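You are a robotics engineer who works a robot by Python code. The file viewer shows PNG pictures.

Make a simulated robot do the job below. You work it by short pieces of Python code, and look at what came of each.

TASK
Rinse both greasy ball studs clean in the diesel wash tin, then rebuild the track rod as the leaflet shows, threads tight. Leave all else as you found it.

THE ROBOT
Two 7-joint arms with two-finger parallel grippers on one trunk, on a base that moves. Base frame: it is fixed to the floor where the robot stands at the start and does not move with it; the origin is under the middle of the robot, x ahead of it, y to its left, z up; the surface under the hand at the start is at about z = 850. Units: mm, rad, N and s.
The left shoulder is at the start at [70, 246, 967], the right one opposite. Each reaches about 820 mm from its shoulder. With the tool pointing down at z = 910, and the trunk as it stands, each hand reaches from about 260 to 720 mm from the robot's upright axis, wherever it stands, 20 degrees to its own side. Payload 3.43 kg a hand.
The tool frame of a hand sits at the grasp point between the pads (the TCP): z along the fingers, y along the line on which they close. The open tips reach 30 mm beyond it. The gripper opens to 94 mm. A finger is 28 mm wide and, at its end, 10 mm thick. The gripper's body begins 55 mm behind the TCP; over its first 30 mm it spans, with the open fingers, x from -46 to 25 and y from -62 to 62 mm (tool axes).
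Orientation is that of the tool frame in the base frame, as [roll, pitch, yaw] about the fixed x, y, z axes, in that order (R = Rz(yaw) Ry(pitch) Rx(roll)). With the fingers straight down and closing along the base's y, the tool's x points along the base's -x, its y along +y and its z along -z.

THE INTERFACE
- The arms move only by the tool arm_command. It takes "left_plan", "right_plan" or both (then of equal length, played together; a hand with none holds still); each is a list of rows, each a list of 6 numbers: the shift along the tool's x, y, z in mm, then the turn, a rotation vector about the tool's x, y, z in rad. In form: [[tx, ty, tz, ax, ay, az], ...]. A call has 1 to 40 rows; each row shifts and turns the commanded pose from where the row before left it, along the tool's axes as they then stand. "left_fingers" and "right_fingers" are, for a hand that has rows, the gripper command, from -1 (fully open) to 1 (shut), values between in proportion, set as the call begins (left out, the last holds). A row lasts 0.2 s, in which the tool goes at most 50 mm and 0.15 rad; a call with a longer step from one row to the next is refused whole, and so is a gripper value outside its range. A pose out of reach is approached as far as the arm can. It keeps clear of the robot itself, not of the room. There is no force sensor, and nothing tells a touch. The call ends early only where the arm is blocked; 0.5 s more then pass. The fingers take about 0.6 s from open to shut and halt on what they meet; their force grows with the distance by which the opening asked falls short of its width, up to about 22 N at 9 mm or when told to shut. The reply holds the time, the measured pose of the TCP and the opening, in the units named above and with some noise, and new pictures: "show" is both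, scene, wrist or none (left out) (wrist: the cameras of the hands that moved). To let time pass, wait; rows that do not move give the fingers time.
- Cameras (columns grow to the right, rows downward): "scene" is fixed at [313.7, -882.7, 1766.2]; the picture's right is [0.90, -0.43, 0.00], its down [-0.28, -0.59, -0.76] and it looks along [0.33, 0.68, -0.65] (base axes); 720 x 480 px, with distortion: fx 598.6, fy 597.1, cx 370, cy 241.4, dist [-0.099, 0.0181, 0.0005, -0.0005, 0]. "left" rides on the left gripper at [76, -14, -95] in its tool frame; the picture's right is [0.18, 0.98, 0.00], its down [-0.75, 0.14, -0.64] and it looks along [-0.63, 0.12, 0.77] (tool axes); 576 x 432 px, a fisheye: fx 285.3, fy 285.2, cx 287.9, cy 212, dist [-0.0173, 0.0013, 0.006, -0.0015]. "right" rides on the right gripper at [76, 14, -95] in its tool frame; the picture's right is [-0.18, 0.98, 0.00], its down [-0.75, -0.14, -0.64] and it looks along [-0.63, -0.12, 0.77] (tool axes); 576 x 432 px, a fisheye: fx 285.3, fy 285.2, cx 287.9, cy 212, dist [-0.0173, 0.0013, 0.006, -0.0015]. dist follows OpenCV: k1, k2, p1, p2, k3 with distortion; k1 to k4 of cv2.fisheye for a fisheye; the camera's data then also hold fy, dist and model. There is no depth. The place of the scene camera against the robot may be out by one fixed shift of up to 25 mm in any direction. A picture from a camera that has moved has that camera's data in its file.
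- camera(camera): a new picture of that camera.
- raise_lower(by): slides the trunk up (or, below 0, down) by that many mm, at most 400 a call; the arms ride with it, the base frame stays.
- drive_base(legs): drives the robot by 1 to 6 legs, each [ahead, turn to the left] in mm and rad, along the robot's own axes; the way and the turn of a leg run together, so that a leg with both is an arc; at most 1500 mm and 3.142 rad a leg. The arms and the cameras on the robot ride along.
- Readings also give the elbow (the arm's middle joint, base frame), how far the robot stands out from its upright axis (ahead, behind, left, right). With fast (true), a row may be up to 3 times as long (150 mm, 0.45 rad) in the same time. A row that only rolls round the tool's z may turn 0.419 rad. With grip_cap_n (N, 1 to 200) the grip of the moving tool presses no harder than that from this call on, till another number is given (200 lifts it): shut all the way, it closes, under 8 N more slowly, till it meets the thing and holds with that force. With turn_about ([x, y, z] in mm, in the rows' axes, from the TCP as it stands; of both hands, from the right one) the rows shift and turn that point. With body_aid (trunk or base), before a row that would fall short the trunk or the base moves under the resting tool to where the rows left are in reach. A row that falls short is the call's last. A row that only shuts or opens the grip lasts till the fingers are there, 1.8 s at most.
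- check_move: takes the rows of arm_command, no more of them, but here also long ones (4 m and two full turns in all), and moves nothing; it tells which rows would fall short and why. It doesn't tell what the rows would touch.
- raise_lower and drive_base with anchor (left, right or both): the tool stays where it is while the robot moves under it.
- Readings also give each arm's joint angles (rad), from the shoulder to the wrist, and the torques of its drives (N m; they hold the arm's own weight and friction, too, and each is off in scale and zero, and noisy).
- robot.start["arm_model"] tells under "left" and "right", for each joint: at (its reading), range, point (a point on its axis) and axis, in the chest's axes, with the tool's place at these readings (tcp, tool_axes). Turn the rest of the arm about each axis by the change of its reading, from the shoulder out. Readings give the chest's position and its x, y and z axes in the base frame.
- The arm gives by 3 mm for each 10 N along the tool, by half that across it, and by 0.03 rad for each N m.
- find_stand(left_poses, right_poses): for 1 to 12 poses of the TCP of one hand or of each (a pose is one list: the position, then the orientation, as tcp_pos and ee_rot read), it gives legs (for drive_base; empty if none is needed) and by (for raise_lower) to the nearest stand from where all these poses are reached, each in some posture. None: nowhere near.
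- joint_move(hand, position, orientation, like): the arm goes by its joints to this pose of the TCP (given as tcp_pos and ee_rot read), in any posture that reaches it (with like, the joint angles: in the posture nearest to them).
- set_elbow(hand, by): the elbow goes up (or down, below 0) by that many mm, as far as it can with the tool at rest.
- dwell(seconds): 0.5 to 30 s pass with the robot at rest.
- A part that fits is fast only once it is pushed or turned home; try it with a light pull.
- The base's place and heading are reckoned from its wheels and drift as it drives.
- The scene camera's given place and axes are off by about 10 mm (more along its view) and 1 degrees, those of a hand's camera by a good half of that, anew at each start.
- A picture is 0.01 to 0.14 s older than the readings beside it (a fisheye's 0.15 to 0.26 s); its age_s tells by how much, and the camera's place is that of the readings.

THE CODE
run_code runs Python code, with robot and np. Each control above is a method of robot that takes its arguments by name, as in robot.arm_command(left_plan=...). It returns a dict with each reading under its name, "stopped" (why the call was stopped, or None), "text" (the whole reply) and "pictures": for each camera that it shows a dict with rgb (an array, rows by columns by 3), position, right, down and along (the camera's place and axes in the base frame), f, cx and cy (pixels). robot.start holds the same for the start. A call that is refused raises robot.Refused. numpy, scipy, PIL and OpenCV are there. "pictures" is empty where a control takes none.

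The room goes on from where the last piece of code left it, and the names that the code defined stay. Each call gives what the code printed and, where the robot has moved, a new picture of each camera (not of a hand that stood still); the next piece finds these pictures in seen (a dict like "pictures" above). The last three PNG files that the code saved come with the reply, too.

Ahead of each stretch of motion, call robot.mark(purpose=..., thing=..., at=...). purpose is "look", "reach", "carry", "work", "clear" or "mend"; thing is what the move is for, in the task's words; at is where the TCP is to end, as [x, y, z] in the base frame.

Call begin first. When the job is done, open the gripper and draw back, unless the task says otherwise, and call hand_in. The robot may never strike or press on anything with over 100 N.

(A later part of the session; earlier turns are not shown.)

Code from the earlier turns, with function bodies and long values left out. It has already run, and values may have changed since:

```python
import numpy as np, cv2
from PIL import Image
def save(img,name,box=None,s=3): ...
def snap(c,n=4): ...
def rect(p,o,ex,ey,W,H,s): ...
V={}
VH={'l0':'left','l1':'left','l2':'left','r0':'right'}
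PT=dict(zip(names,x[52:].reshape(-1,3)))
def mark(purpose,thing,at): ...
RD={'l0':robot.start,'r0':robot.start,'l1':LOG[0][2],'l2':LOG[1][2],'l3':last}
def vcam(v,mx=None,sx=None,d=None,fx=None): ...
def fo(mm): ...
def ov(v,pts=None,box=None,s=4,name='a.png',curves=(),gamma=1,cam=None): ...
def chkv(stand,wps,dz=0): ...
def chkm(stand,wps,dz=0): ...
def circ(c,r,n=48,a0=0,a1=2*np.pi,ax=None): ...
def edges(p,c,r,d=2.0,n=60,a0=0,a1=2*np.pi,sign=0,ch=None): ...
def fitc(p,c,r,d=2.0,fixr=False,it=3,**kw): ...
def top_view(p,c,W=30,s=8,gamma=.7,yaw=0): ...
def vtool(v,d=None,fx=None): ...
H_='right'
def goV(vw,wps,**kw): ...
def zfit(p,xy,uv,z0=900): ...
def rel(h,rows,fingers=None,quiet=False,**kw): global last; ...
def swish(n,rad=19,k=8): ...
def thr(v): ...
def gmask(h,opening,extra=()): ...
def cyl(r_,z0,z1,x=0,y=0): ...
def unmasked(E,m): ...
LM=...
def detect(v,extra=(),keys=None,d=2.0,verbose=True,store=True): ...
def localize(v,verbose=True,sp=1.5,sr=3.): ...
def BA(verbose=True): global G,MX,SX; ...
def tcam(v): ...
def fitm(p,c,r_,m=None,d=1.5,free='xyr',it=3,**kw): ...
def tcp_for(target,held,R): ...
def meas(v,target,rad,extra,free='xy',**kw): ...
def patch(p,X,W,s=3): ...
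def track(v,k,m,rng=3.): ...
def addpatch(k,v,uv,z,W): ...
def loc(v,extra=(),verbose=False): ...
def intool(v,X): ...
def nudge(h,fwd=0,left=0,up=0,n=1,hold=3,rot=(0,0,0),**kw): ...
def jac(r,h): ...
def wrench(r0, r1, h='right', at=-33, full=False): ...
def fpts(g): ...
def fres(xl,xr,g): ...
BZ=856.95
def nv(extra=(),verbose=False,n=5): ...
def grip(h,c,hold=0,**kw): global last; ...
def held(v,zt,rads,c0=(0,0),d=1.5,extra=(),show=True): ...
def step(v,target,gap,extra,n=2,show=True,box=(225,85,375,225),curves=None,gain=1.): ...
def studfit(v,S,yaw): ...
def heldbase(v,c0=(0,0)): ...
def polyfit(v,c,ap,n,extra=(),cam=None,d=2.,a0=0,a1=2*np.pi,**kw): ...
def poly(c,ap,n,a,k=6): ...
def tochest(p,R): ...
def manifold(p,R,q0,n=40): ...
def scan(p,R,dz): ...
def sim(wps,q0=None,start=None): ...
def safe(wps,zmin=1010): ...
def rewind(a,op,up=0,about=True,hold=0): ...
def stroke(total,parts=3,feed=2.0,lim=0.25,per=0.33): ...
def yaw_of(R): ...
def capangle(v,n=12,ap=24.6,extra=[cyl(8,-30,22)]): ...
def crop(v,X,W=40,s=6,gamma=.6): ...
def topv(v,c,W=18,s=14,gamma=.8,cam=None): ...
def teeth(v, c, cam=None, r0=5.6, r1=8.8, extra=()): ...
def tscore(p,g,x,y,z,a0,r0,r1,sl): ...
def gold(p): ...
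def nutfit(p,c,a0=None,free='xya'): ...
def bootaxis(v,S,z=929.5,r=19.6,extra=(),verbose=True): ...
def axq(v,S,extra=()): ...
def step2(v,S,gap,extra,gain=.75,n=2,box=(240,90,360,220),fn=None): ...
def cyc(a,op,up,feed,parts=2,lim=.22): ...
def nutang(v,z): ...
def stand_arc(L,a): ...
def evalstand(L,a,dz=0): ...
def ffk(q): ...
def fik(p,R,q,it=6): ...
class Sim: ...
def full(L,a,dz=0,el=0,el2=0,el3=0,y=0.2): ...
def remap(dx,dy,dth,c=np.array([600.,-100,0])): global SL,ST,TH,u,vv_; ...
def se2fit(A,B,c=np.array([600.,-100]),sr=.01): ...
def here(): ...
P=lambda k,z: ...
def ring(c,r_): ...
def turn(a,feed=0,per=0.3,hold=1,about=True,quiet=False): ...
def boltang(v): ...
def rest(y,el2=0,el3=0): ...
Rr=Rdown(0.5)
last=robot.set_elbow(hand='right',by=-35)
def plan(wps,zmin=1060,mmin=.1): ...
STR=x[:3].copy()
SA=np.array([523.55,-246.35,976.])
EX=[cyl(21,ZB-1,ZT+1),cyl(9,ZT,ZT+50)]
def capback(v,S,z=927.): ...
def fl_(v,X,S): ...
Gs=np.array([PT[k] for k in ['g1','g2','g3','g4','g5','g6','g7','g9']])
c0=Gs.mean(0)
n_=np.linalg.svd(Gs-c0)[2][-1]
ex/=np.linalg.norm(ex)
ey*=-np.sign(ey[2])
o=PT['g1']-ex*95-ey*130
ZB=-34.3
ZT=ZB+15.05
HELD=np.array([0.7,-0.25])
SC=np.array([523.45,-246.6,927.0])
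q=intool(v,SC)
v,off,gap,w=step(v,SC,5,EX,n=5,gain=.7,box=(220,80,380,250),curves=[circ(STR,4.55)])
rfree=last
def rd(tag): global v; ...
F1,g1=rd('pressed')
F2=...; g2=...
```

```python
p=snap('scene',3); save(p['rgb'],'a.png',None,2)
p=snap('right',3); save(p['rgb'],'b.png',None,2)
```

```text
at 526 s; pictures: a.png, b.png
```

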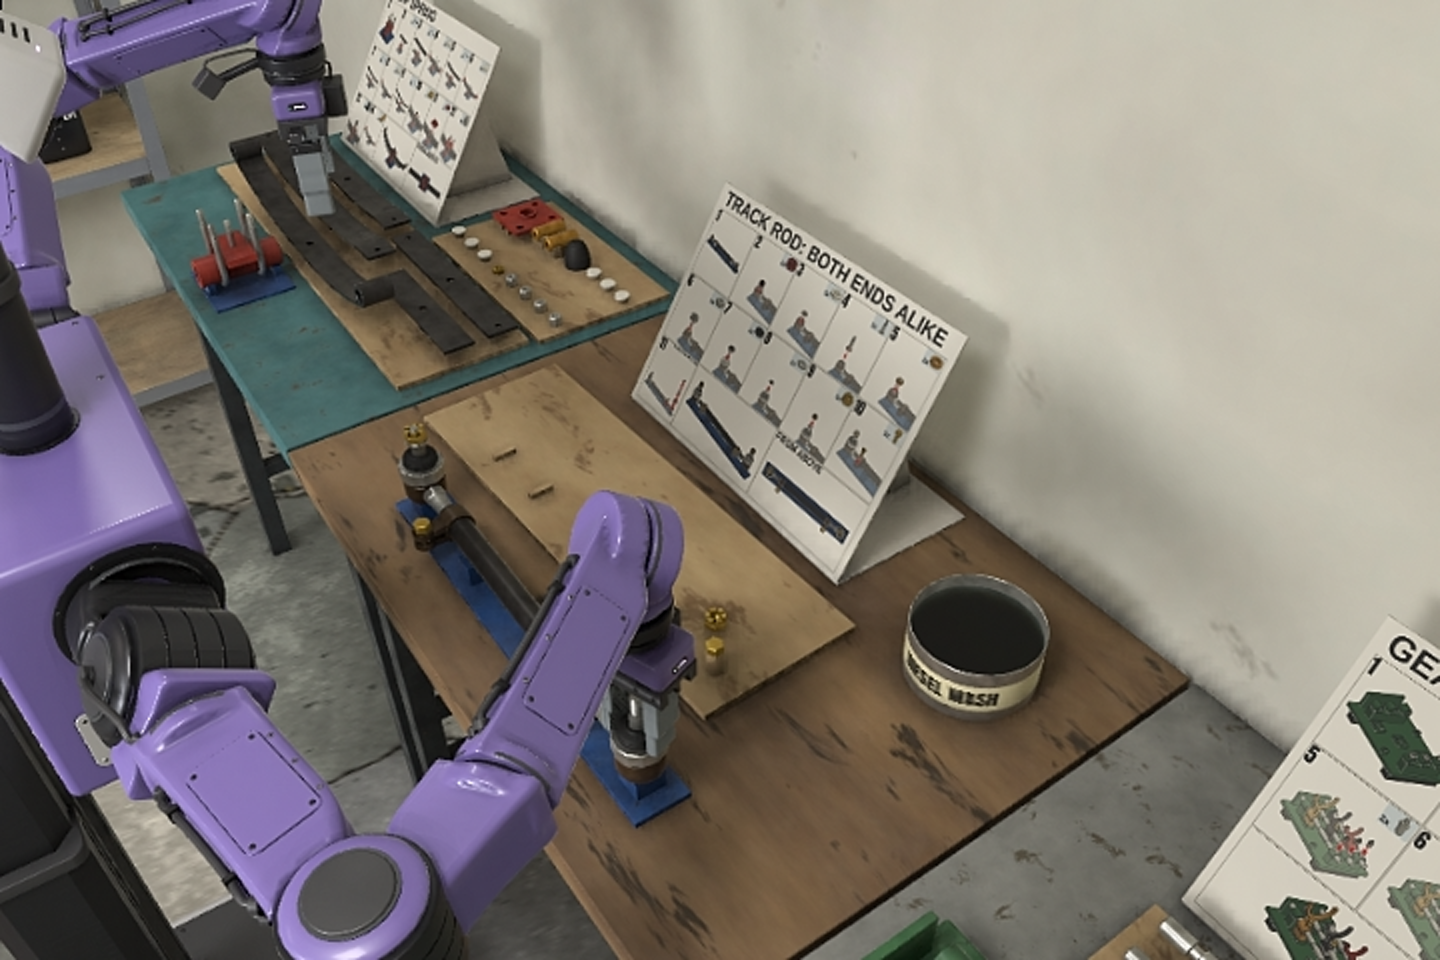

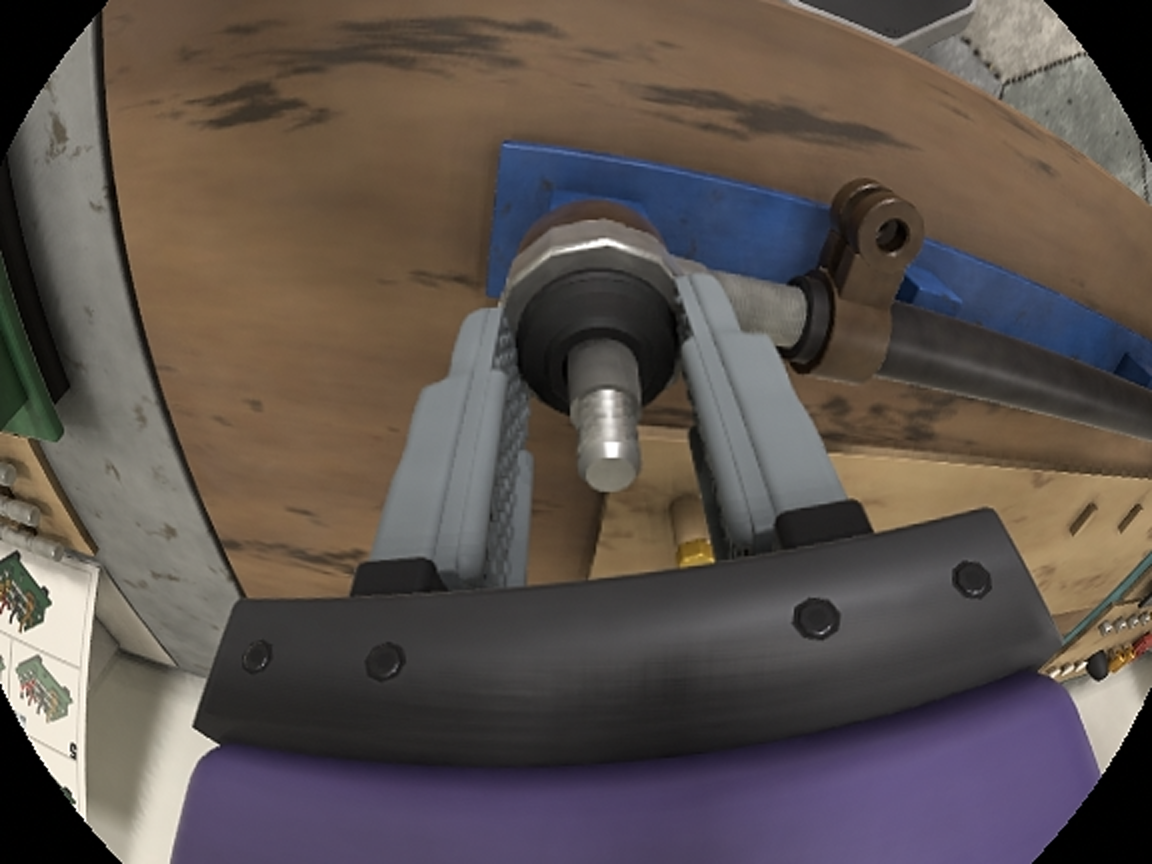

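```python
mark('clear','boot (right end)',[523,-247,980])
nudge(H_,0,0,-2.0,n=1,hold=1)
rel(H_,[[0]*6]*2+[[0,0,-10,0,0,0]]*2+[[0]*6]*3,fingers=fo(52))
v=nv()
x,e,E=fitm(vcam(v),SA,4.55,None,d=1.5,free='xyr'); print(v,'stud top',x,e,len(E))
ov(v,{},(215,60,395,240),6,gamma=.55,curves=[circ(x[:3],x[3])])
```

```text
t 526.2 pos [522.7, -247.4, 960.3] rot [3.141, -0.005, -2.643] open 38.5 q7 0.958 tau [11.93, -5.19, 9.12, 0.73, 0.78, 0.85, -0.04]
t 528.0 pos [522.5, -246.7, 982.2] rot [3.141, -0.005, -2.643] open 52.4 q7 0.99 tau [12.09, -5.19, 8.41, -0.54, 0.13, -0.15, -0.01]
r167 loc [ 0.2  0.6 -0.  -0.3 -0.3  0.2] rms px 0.05 ['clampR', 'kR1', 'kR2', 'kR4', 'kR5', 'kR6', 'kR8', 'kR11'] tool [ 522.9 -245.5  981.3] lean [-4.7 -3.4]
r167 stud top [ 523.5 -246.2  976.     4.5] 0.11605541398187569 55
at 528 s; pictures: scene, right, a.png
```

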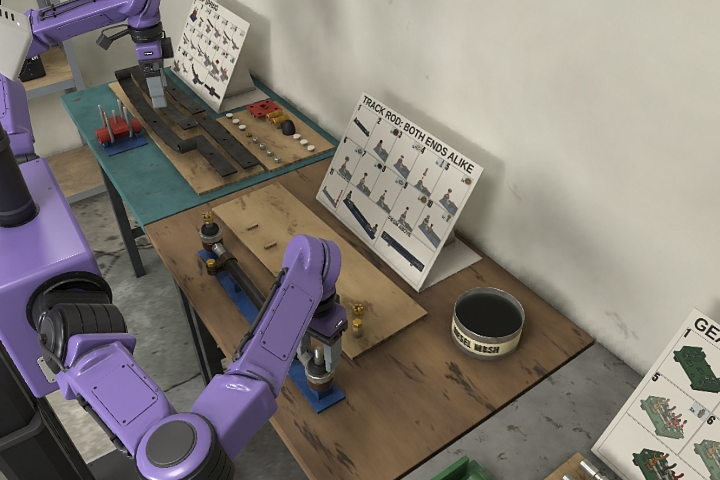

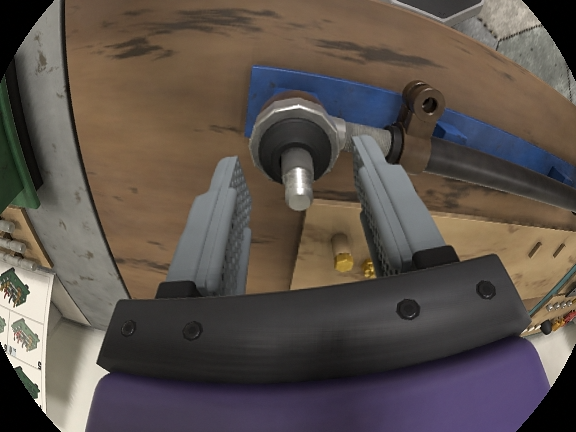

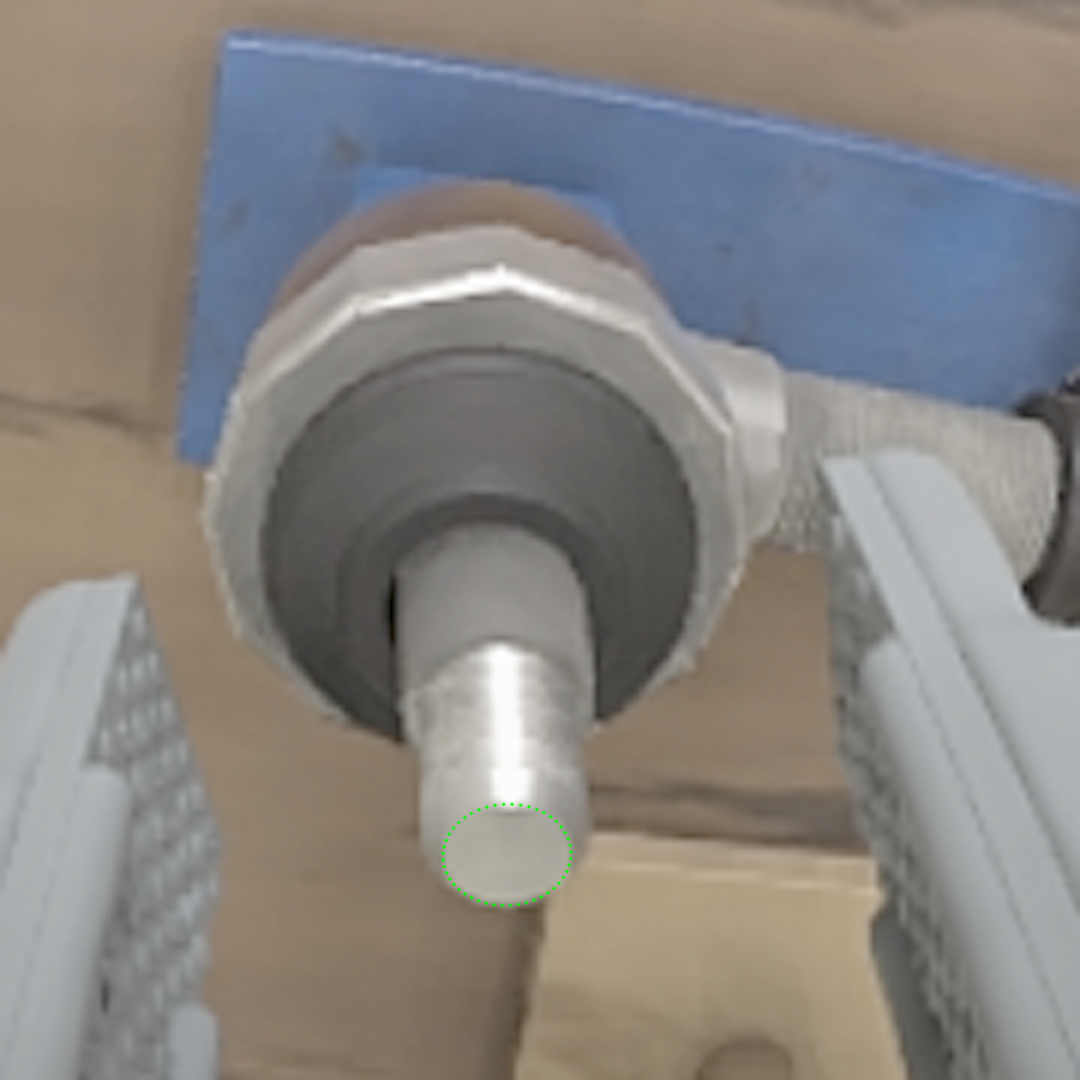

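```python
STR=x[:3].copy()
t0=vtool(v)[0]; fw=np.array([np.cos(.5),np.sin(.5),0])
wps=[(t0+fw*32+[0,0,6],Rr),(np.r_[PT['washR'][:2]+[-8,-40],955],Rr),(P('washR',920),Rr),(P('washR',903),Rr)]
plan(wps)
mark('reach','washer (right end)',P('washR',889))
goV(v,wps,fingers=fo(38),hold=3)
v=nv()
x,q,E=meas(v,PT['washR'],12.5,()); x2,q2,E=meas(v,PT['washR'],6.42,())
ov(v,{},(215,60,395,240),6,gamma=.55,curves=[circ(x[:3],12.5),circ(x2[:3],6.42)])
```

```text
every row is in reach | margin 0.41 elbow min 1185 [1.93, 0.12, 0.97, 1.29, -0.63, -1.4, 1.01]
right t 531.4 pos [627.  108.7 904.8] err [-0.3 -0.2  1.8] roterr [ 4.1 -0.   0.6] open 37.7 q [1.916, 0.131, 1.002, 1.295, -0.658, -1.417, 1.025]
r168 loc [-0.8  0.3 -0.3  0.1  0.1 -0. ] rms px 0.01 ['washR'] tool [625.9 109.7 904.1] lean [-0.8  4.7]
world [627.33, 108.91, 860.43, 12.5] e 0.11 52 in tool (fwd,left,up) [0.84, -1.54, -43.63]
world [627.26, 108.94, 860.43, 6.42] e 0.10 60 in tool (fwd,left,up) [0.78, -1.48, -43.63]
at 531 s; pictures: scene, right, a.png
```

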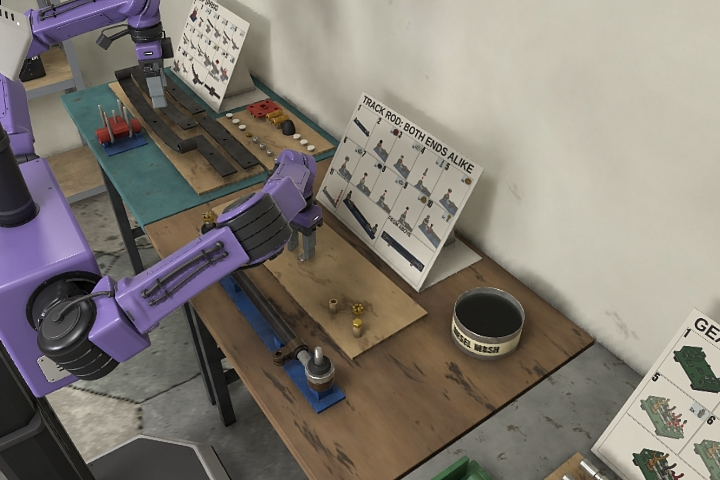

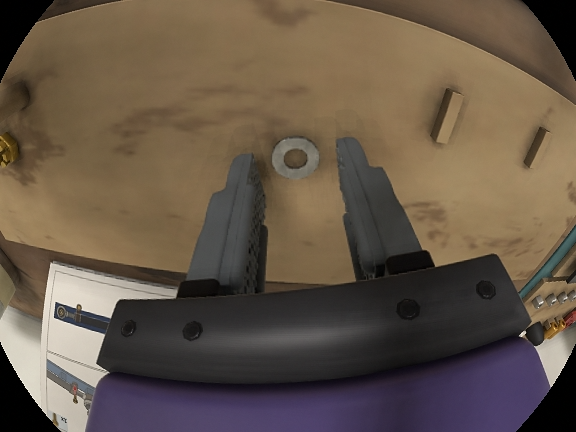

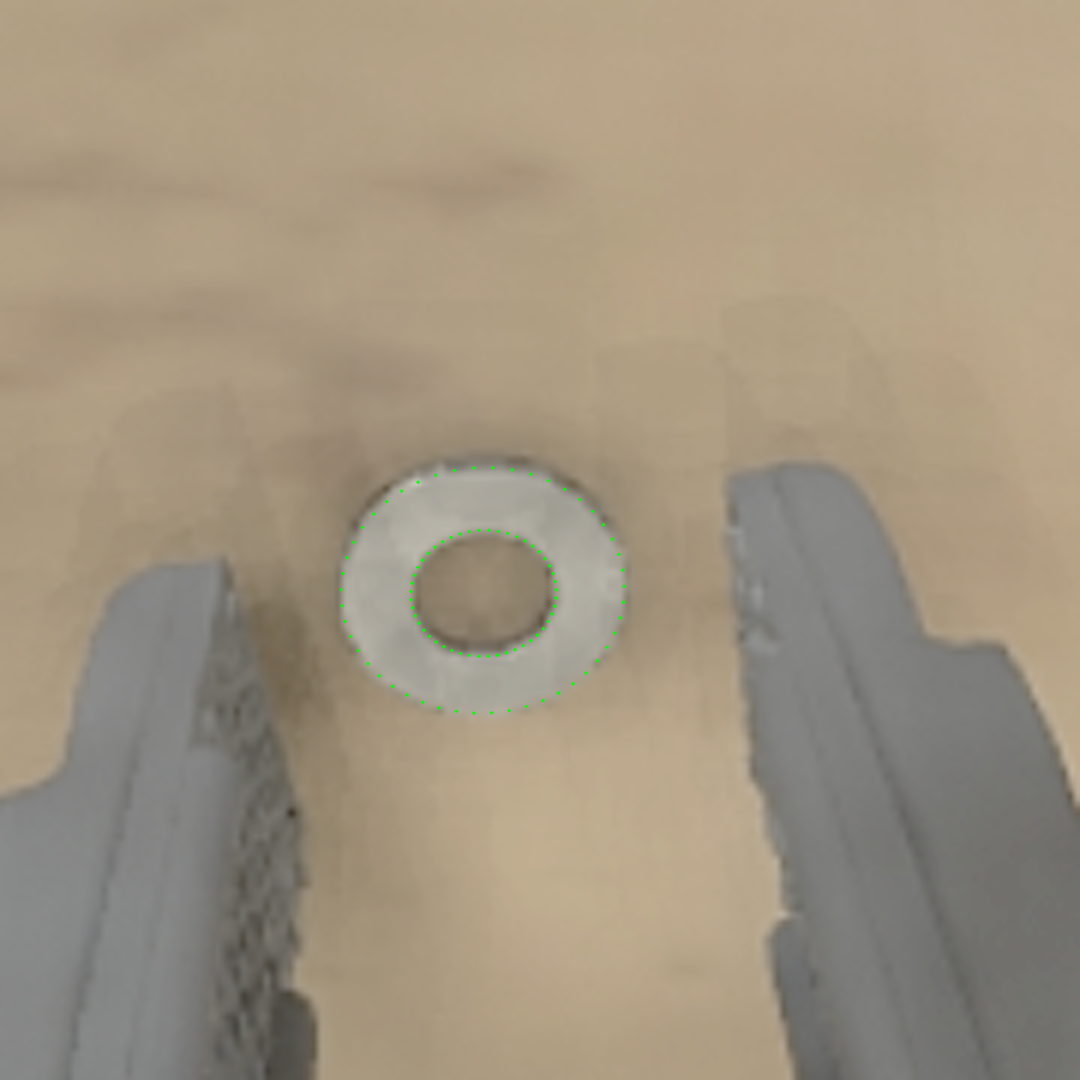

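```python
r0=last
nudge(H_,0.7*q[0],0.7*q[1],-(vtool(v)[0][2]-889.1),n=3)
w=wrench(r0,last)
v=nv(); x,q,E=meas(v,PT['washR'],6.42,())
ov(v,{},(215,60,395,240),6,gamma=.55,curves=[circ(x[:3],12.5),circ(x[:3],6.42)])
```

```text
t 532.6 pos [627.8, 108.1, 889.0] rot [3.138, 0.002, -2.643] open 37.7 q7 1.025 tau [24.48, 2.11, 7.33, -3.18, 0.06, -0.09, 0.0]
F [-0.2, -0.3, -0.3] M [0.09, -0.19, -0.01] res [0.16, -0.05, -0.1, 0.03, 0.01, 0.02, -0.0]
r169 loc [-0.3  0.4 -0.1  0.   0.   0. ] rms px 0.01 ['washR'] tool [627.  108.7 889. ] lean [-0.8  5.2]
world [627.27, 108.96, 860.43, 6.42] e 0.11 60 in tool (fwd,left,up) [0.33, -0.02, -28.59]
at 533 s; pictures: scene, right, a.png
```

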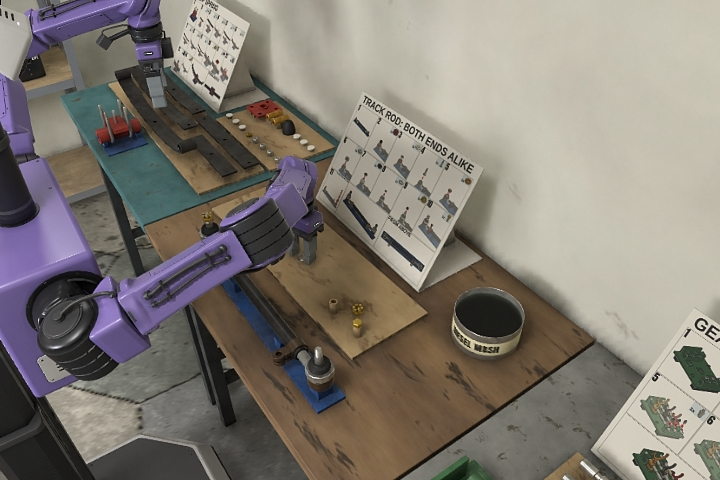

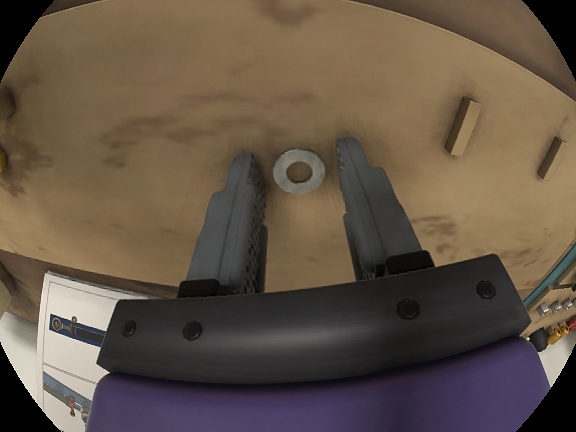

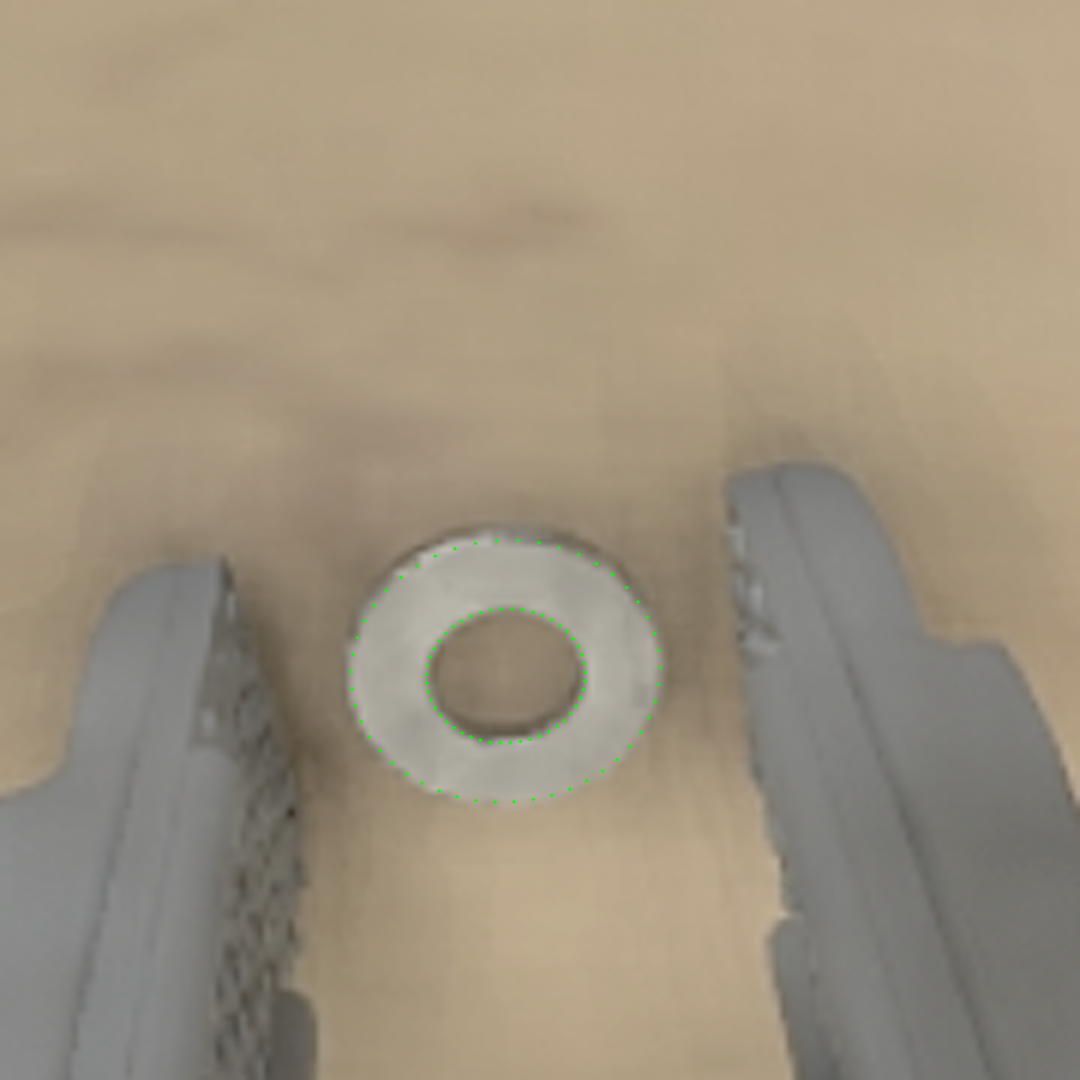

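```python
zg=vtool(v)[0][2]
grip(H_,1,hold=1)
ZT=860.45-zg; ZB=BZ-zg
del LM['washR']
EX=[cyl([0,0,0],1,0,1)] if False else ()
V['g']=snap(H_,5); VH['g']=H_; RD['g']=last
HELD=held('g',ZT,[6.42]); print(HELD,ZT,ZB)
ov('g',{},(215,60,395,240),6,gamma=.55,curves=[circ(np.r_[HELD,ZT],12.5),circ(np.r_[HELD,ZT],6.42)],cam=tcam('g'))
```

```text
open 24.6 [627.4, 108.7, 889.9] None
 held [0.3, -0.11, -28.58, 6.33] e 0.10 60
[ 0.3 -0.1] -28.57685634310451 -32.07685634310451
at 533 s; pictures: scene, right, a.png
```

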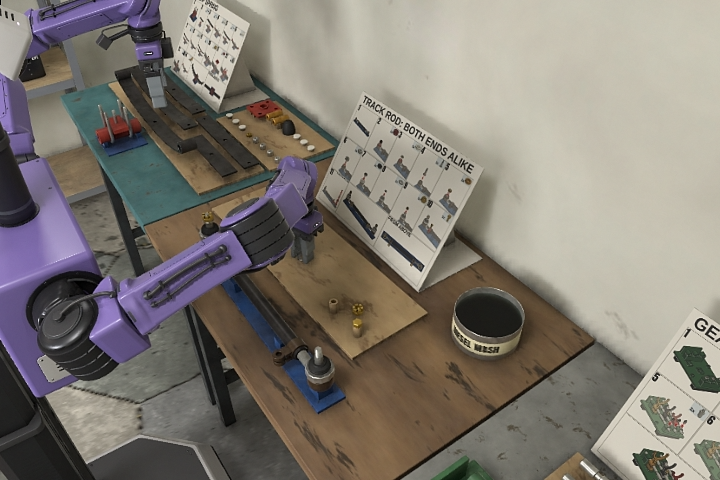

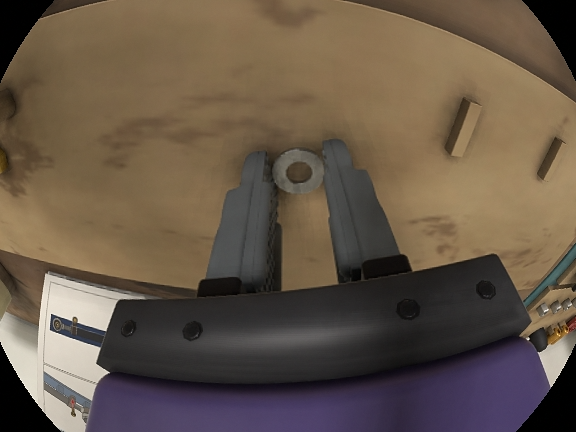

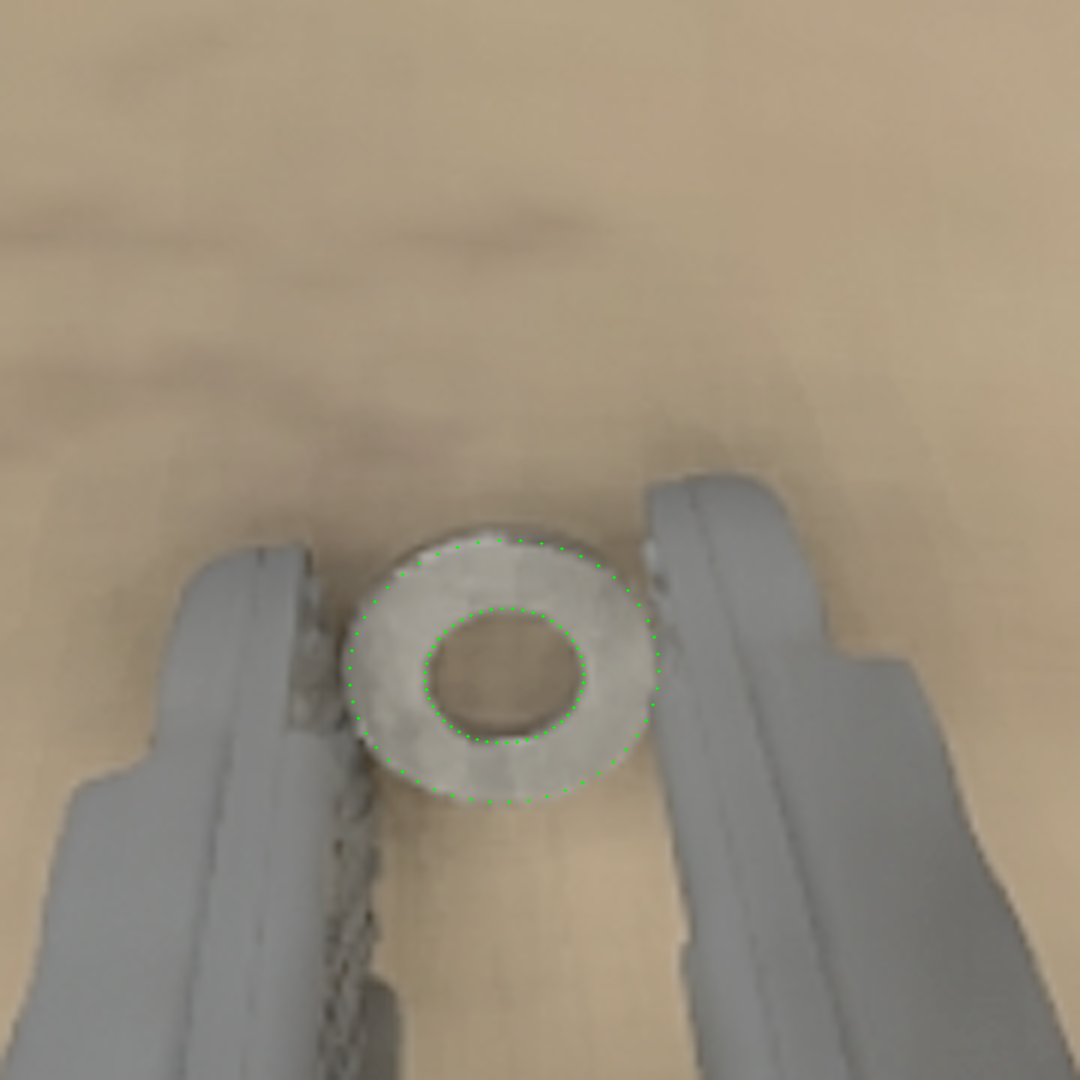

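```python
EX=[cyl(13.5,-ZT-1,-ZB+1)]
T=tcp_for(STR+[0,0,7],[HELD[0],HELD[1],ZB],Rr); print(T)
t0=vtool(v)[0]
wps=[(t0+[0,0,22],Rr),(np.r_[t0[:2]+[-15,-50],975],Rr),(np.r_[T[:2]+[25,80],1024],Rr),(T+[0,0,9],Rr),(T,Rr)]
plan(wps)
mark('carry','washer (right end)',T-[0,0,26])
goV(v,wps,hold=3)
v=nv(EX); h2=held(v,ZT,[6.42]); q=intool(v,STR); print('offset',q[:2]-h2,'gap',ZB-q[2])
tc=tcam(v)
ov(v,{},(225,85,375,225),7,gamma=.55,curves=[circ(STR,4.55)])
```

```text
[ 523.2 -246.2 1015.1]
every row is in reach | margin 0.29 elbow min 1158 [2.66, 1.44, 0.71, 2.16, -0.64, -2.09, 1.04]
right t 537.2 pos [ 525.9 -248.3 1015.6] err [ 2.7 -2.1  0.5] roterr [-1.   0.6  0.6] open 24.6 q [2.665, 1.442, 0.709, 2.147, -0.634, -2.098, 1.031]
r170 loc [-0.3  0.7  0.5 -0.3  1.1 -1.2] rms px 0.13 ['clampR', 'kR1', 'kR2', 'kR4', 'kR5', 'kR6', 'kR7', 'kR8', 'kR11'] tool [ 525.1 -247.8 1015.1] lean [-1.6 -1.3]
 held [0.26, -0.13, -28.58, 6.26] e 0.10 60
offset [-0.8  2.3] gap 7.049526465116557
at 537 s; pictures: scene, right, a.png
```

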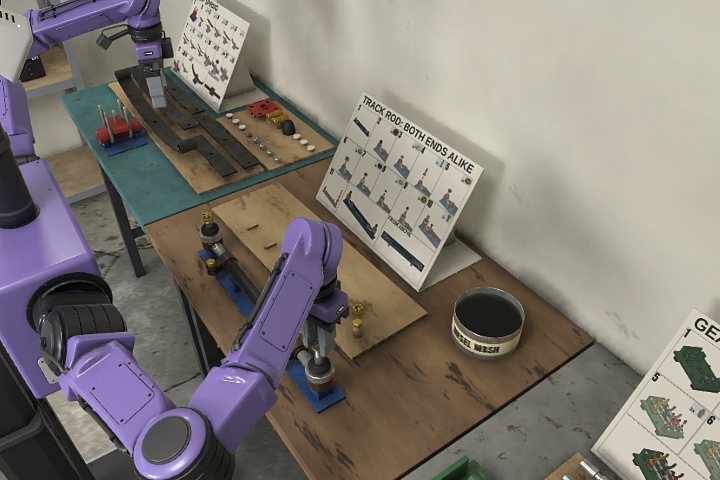

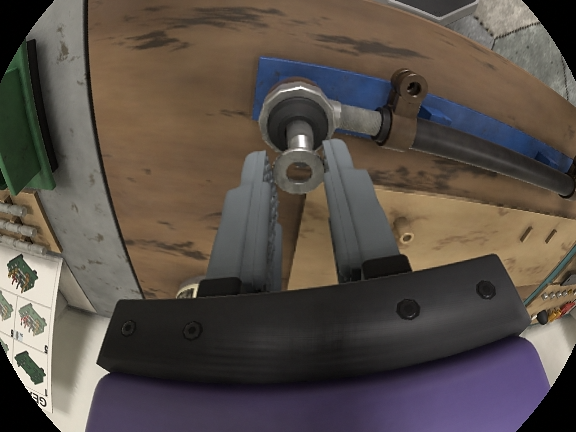

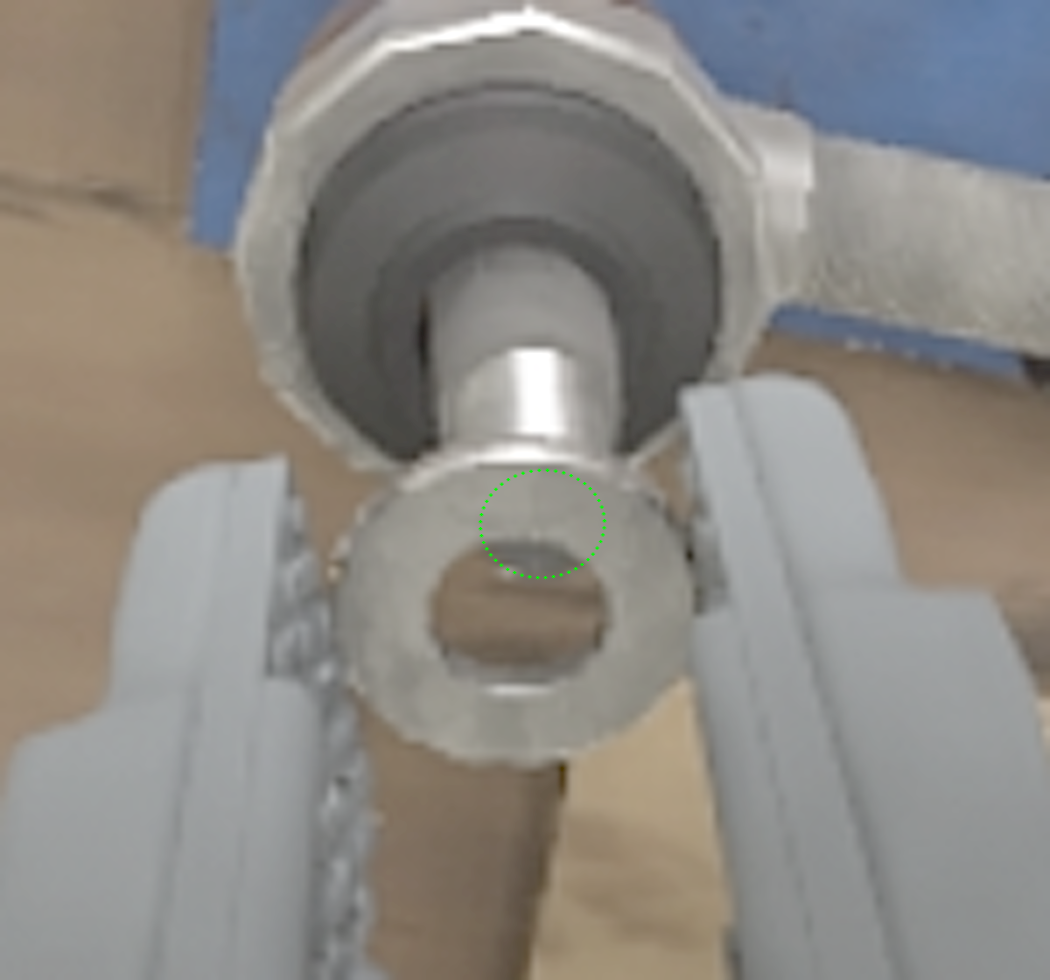

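```python
v,off,gap,w=step(v,STR,0.0,EX,n=2,curves=[circ(STR,4.55)],gain=.8)
```

```text
F [-1.8, 0.7, 0.5] M [-0.3, -0.27, -0.02] res [0.56, -0.02, -0.25, 0.04, -0.01, 0.01, -0.0]
r171 loc [-0.7  0.5  1.2 -0.3  0.8 -0.5] rms px 0.10 ['clampR', 'kR1', 'kR2', 'kR4', 'kR5', 'kR6', 'kR7', 'kR8', 'kR11'] tool [ 523.6 -246.5 1008.5] lean [-1.6 -1.6]
  offset fwd,left [-0.13, 0.45] gap 0.4
at 538 s; pictures: scene, right, a.png
```

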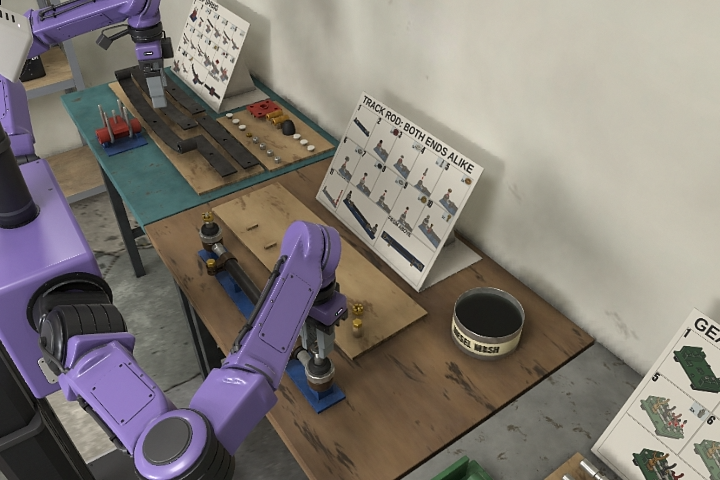

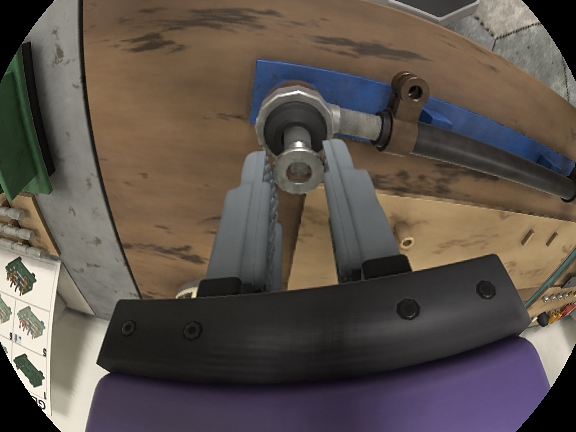

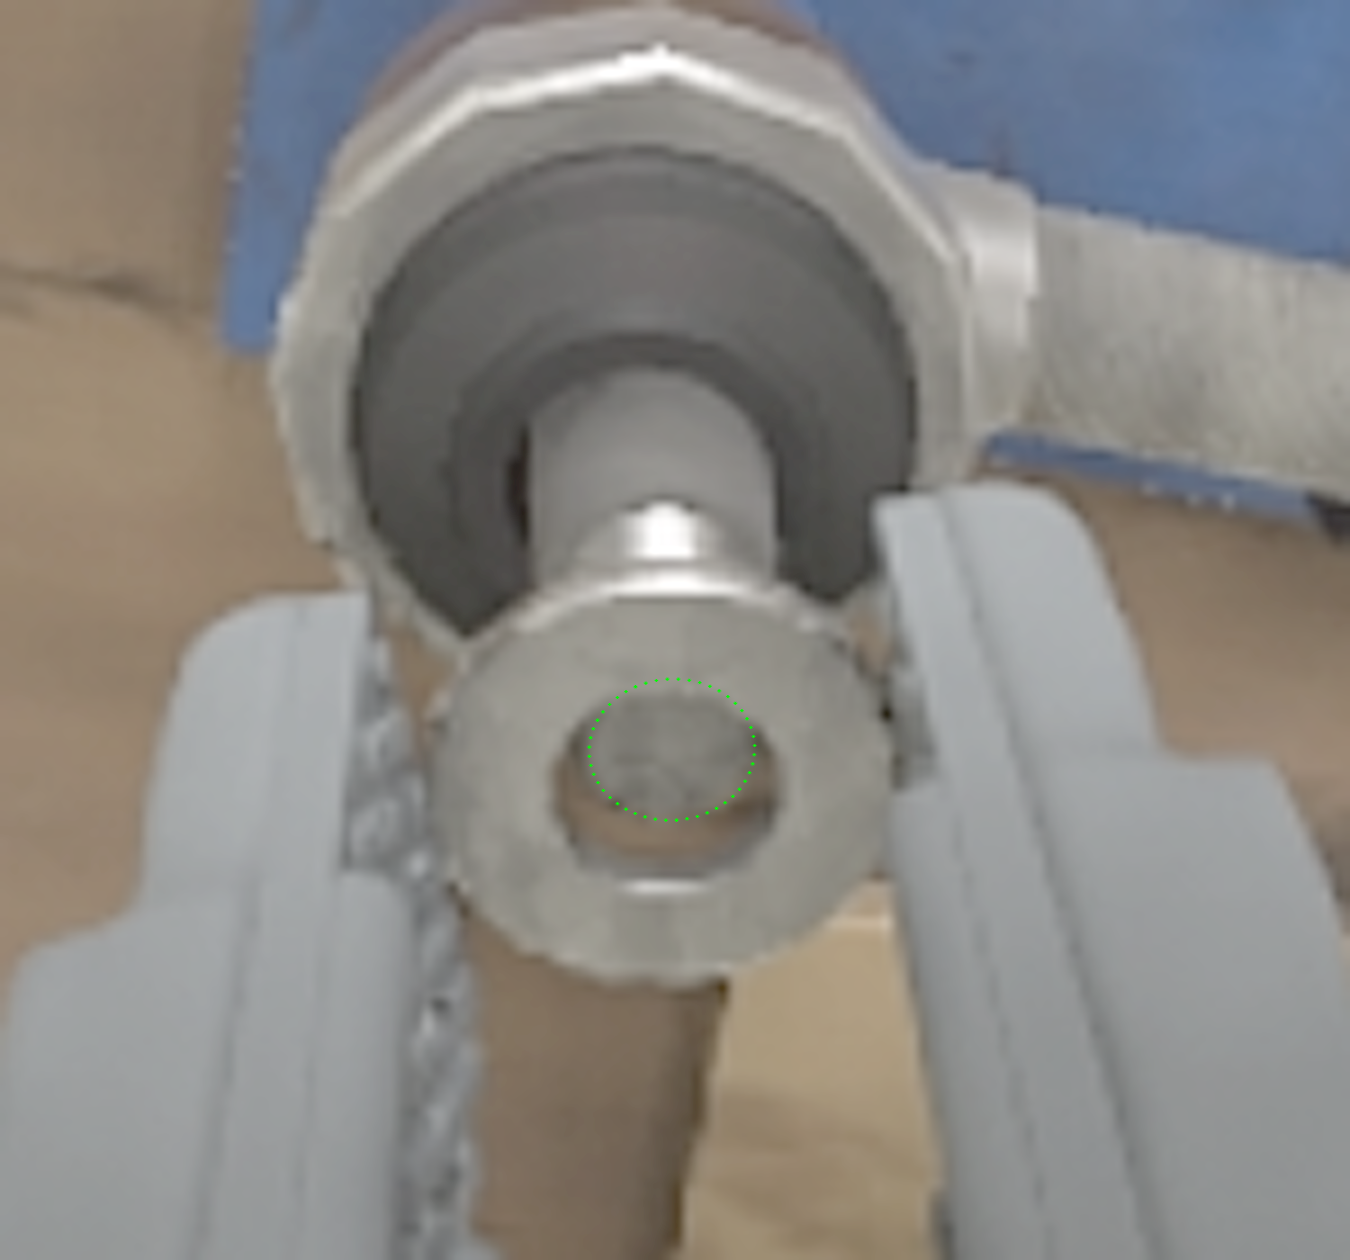

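```python
rfree=last
v,off,gap,w=step(v,STR,-6.0,EX,n=2,curves=[circ(STR,4.55)],gain=.6)
```

```text
F [-3.6, -0.8, 0.5] M [0.2, -0.57, -0.02] res [0.39, 0.14, -0.15, 0.03, -0.01, 0.01, -0.0]
r172 loc [-0.1  0.5  0.8  0.2  0.3 -0.3] rms px 0.05 ['clampR', 'kR1', 'kR2', 'kR4', 'kR5', 'kR6', 'kR7', 'kR8', 'kR11'] tool [ 522.7 -246.5 1002.4] lean [-1.5 -1.5]
  offset fwd,left [0.6, 0.02] gap -5.7
at 539 s; pictures: scene, right, a.png
```

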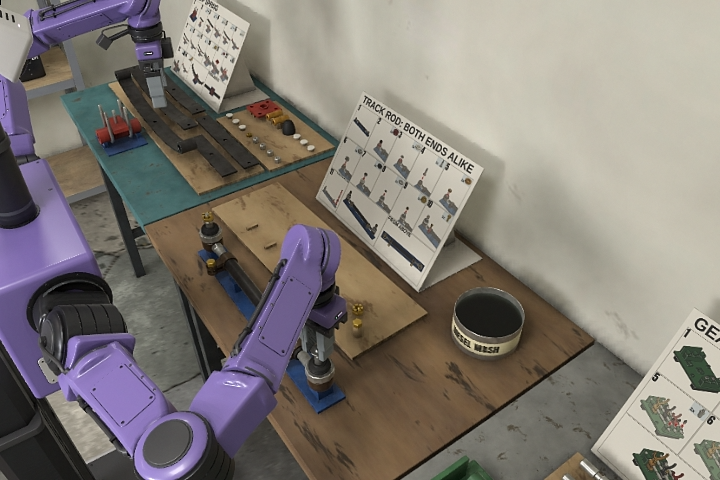

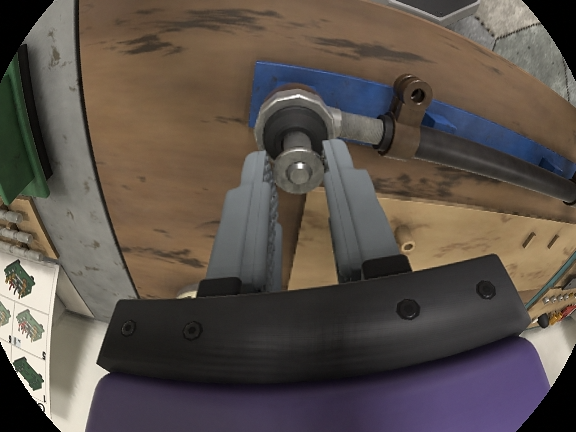

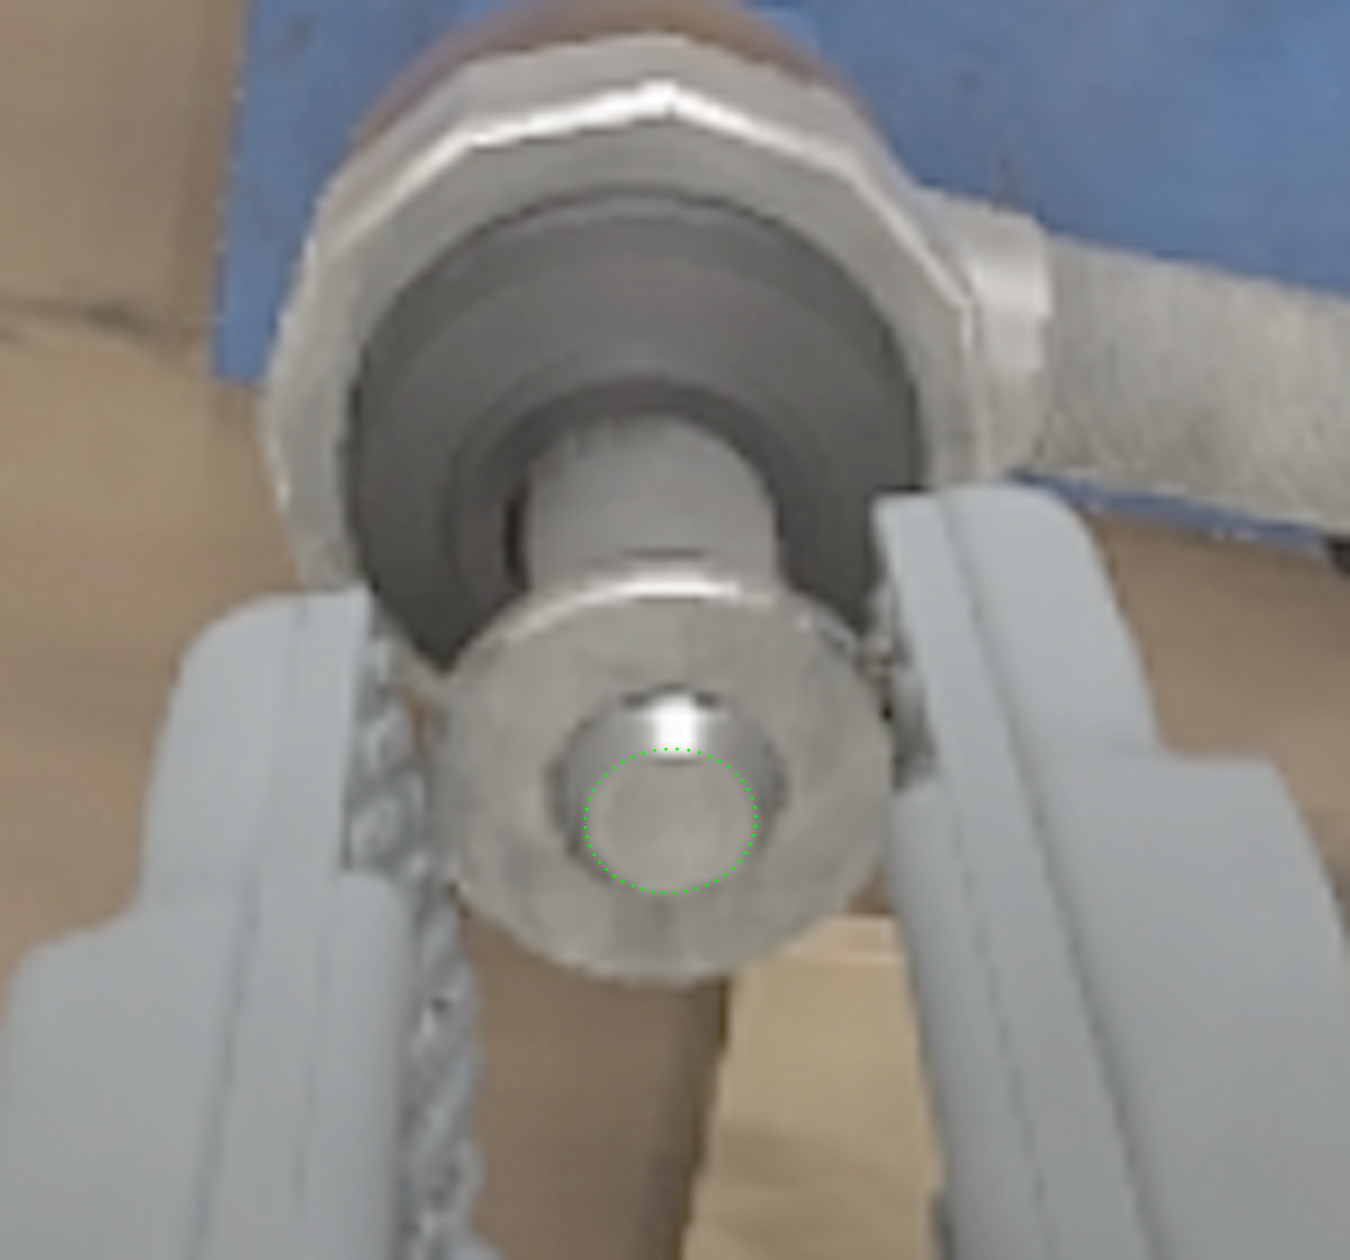

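```python
rfree=last
v,off,gap,w=step(v,STR,-21.3,EX,n=4,curves=[circ(STR,4.55),circ(np.r_[STR[:2],960.4],12.5)],gain=.6)
print(last['right_joint torques'],last['right_opening'])
```

```text
F [-1.0, -3.1, 7.5] M [0.21, 0.16, 0.0] res [-0.13, -0.02, 0.05, -0.02, 0.01, -0.0, -0.0]
r173 loc [ 0.1  0.9  0.5 -0.8  0.2  0.8] rms px 0.07 ['clampR', 'kR1', 'kR2', 'kR4', 'kR5', 'kR6', 'kR7', 'kR8', 'kR11'] tool [ 522.5 -245.9  989.6] lean [ 0.7 -3.7]
  offset fwd,left [0.49, -0.57] gap -18.5
[8.91, -4.91, 6.29, 0.3, 0.31, 0.53, -0.03] 24.6
at 541 s; pictures: scene, right, a.png
```

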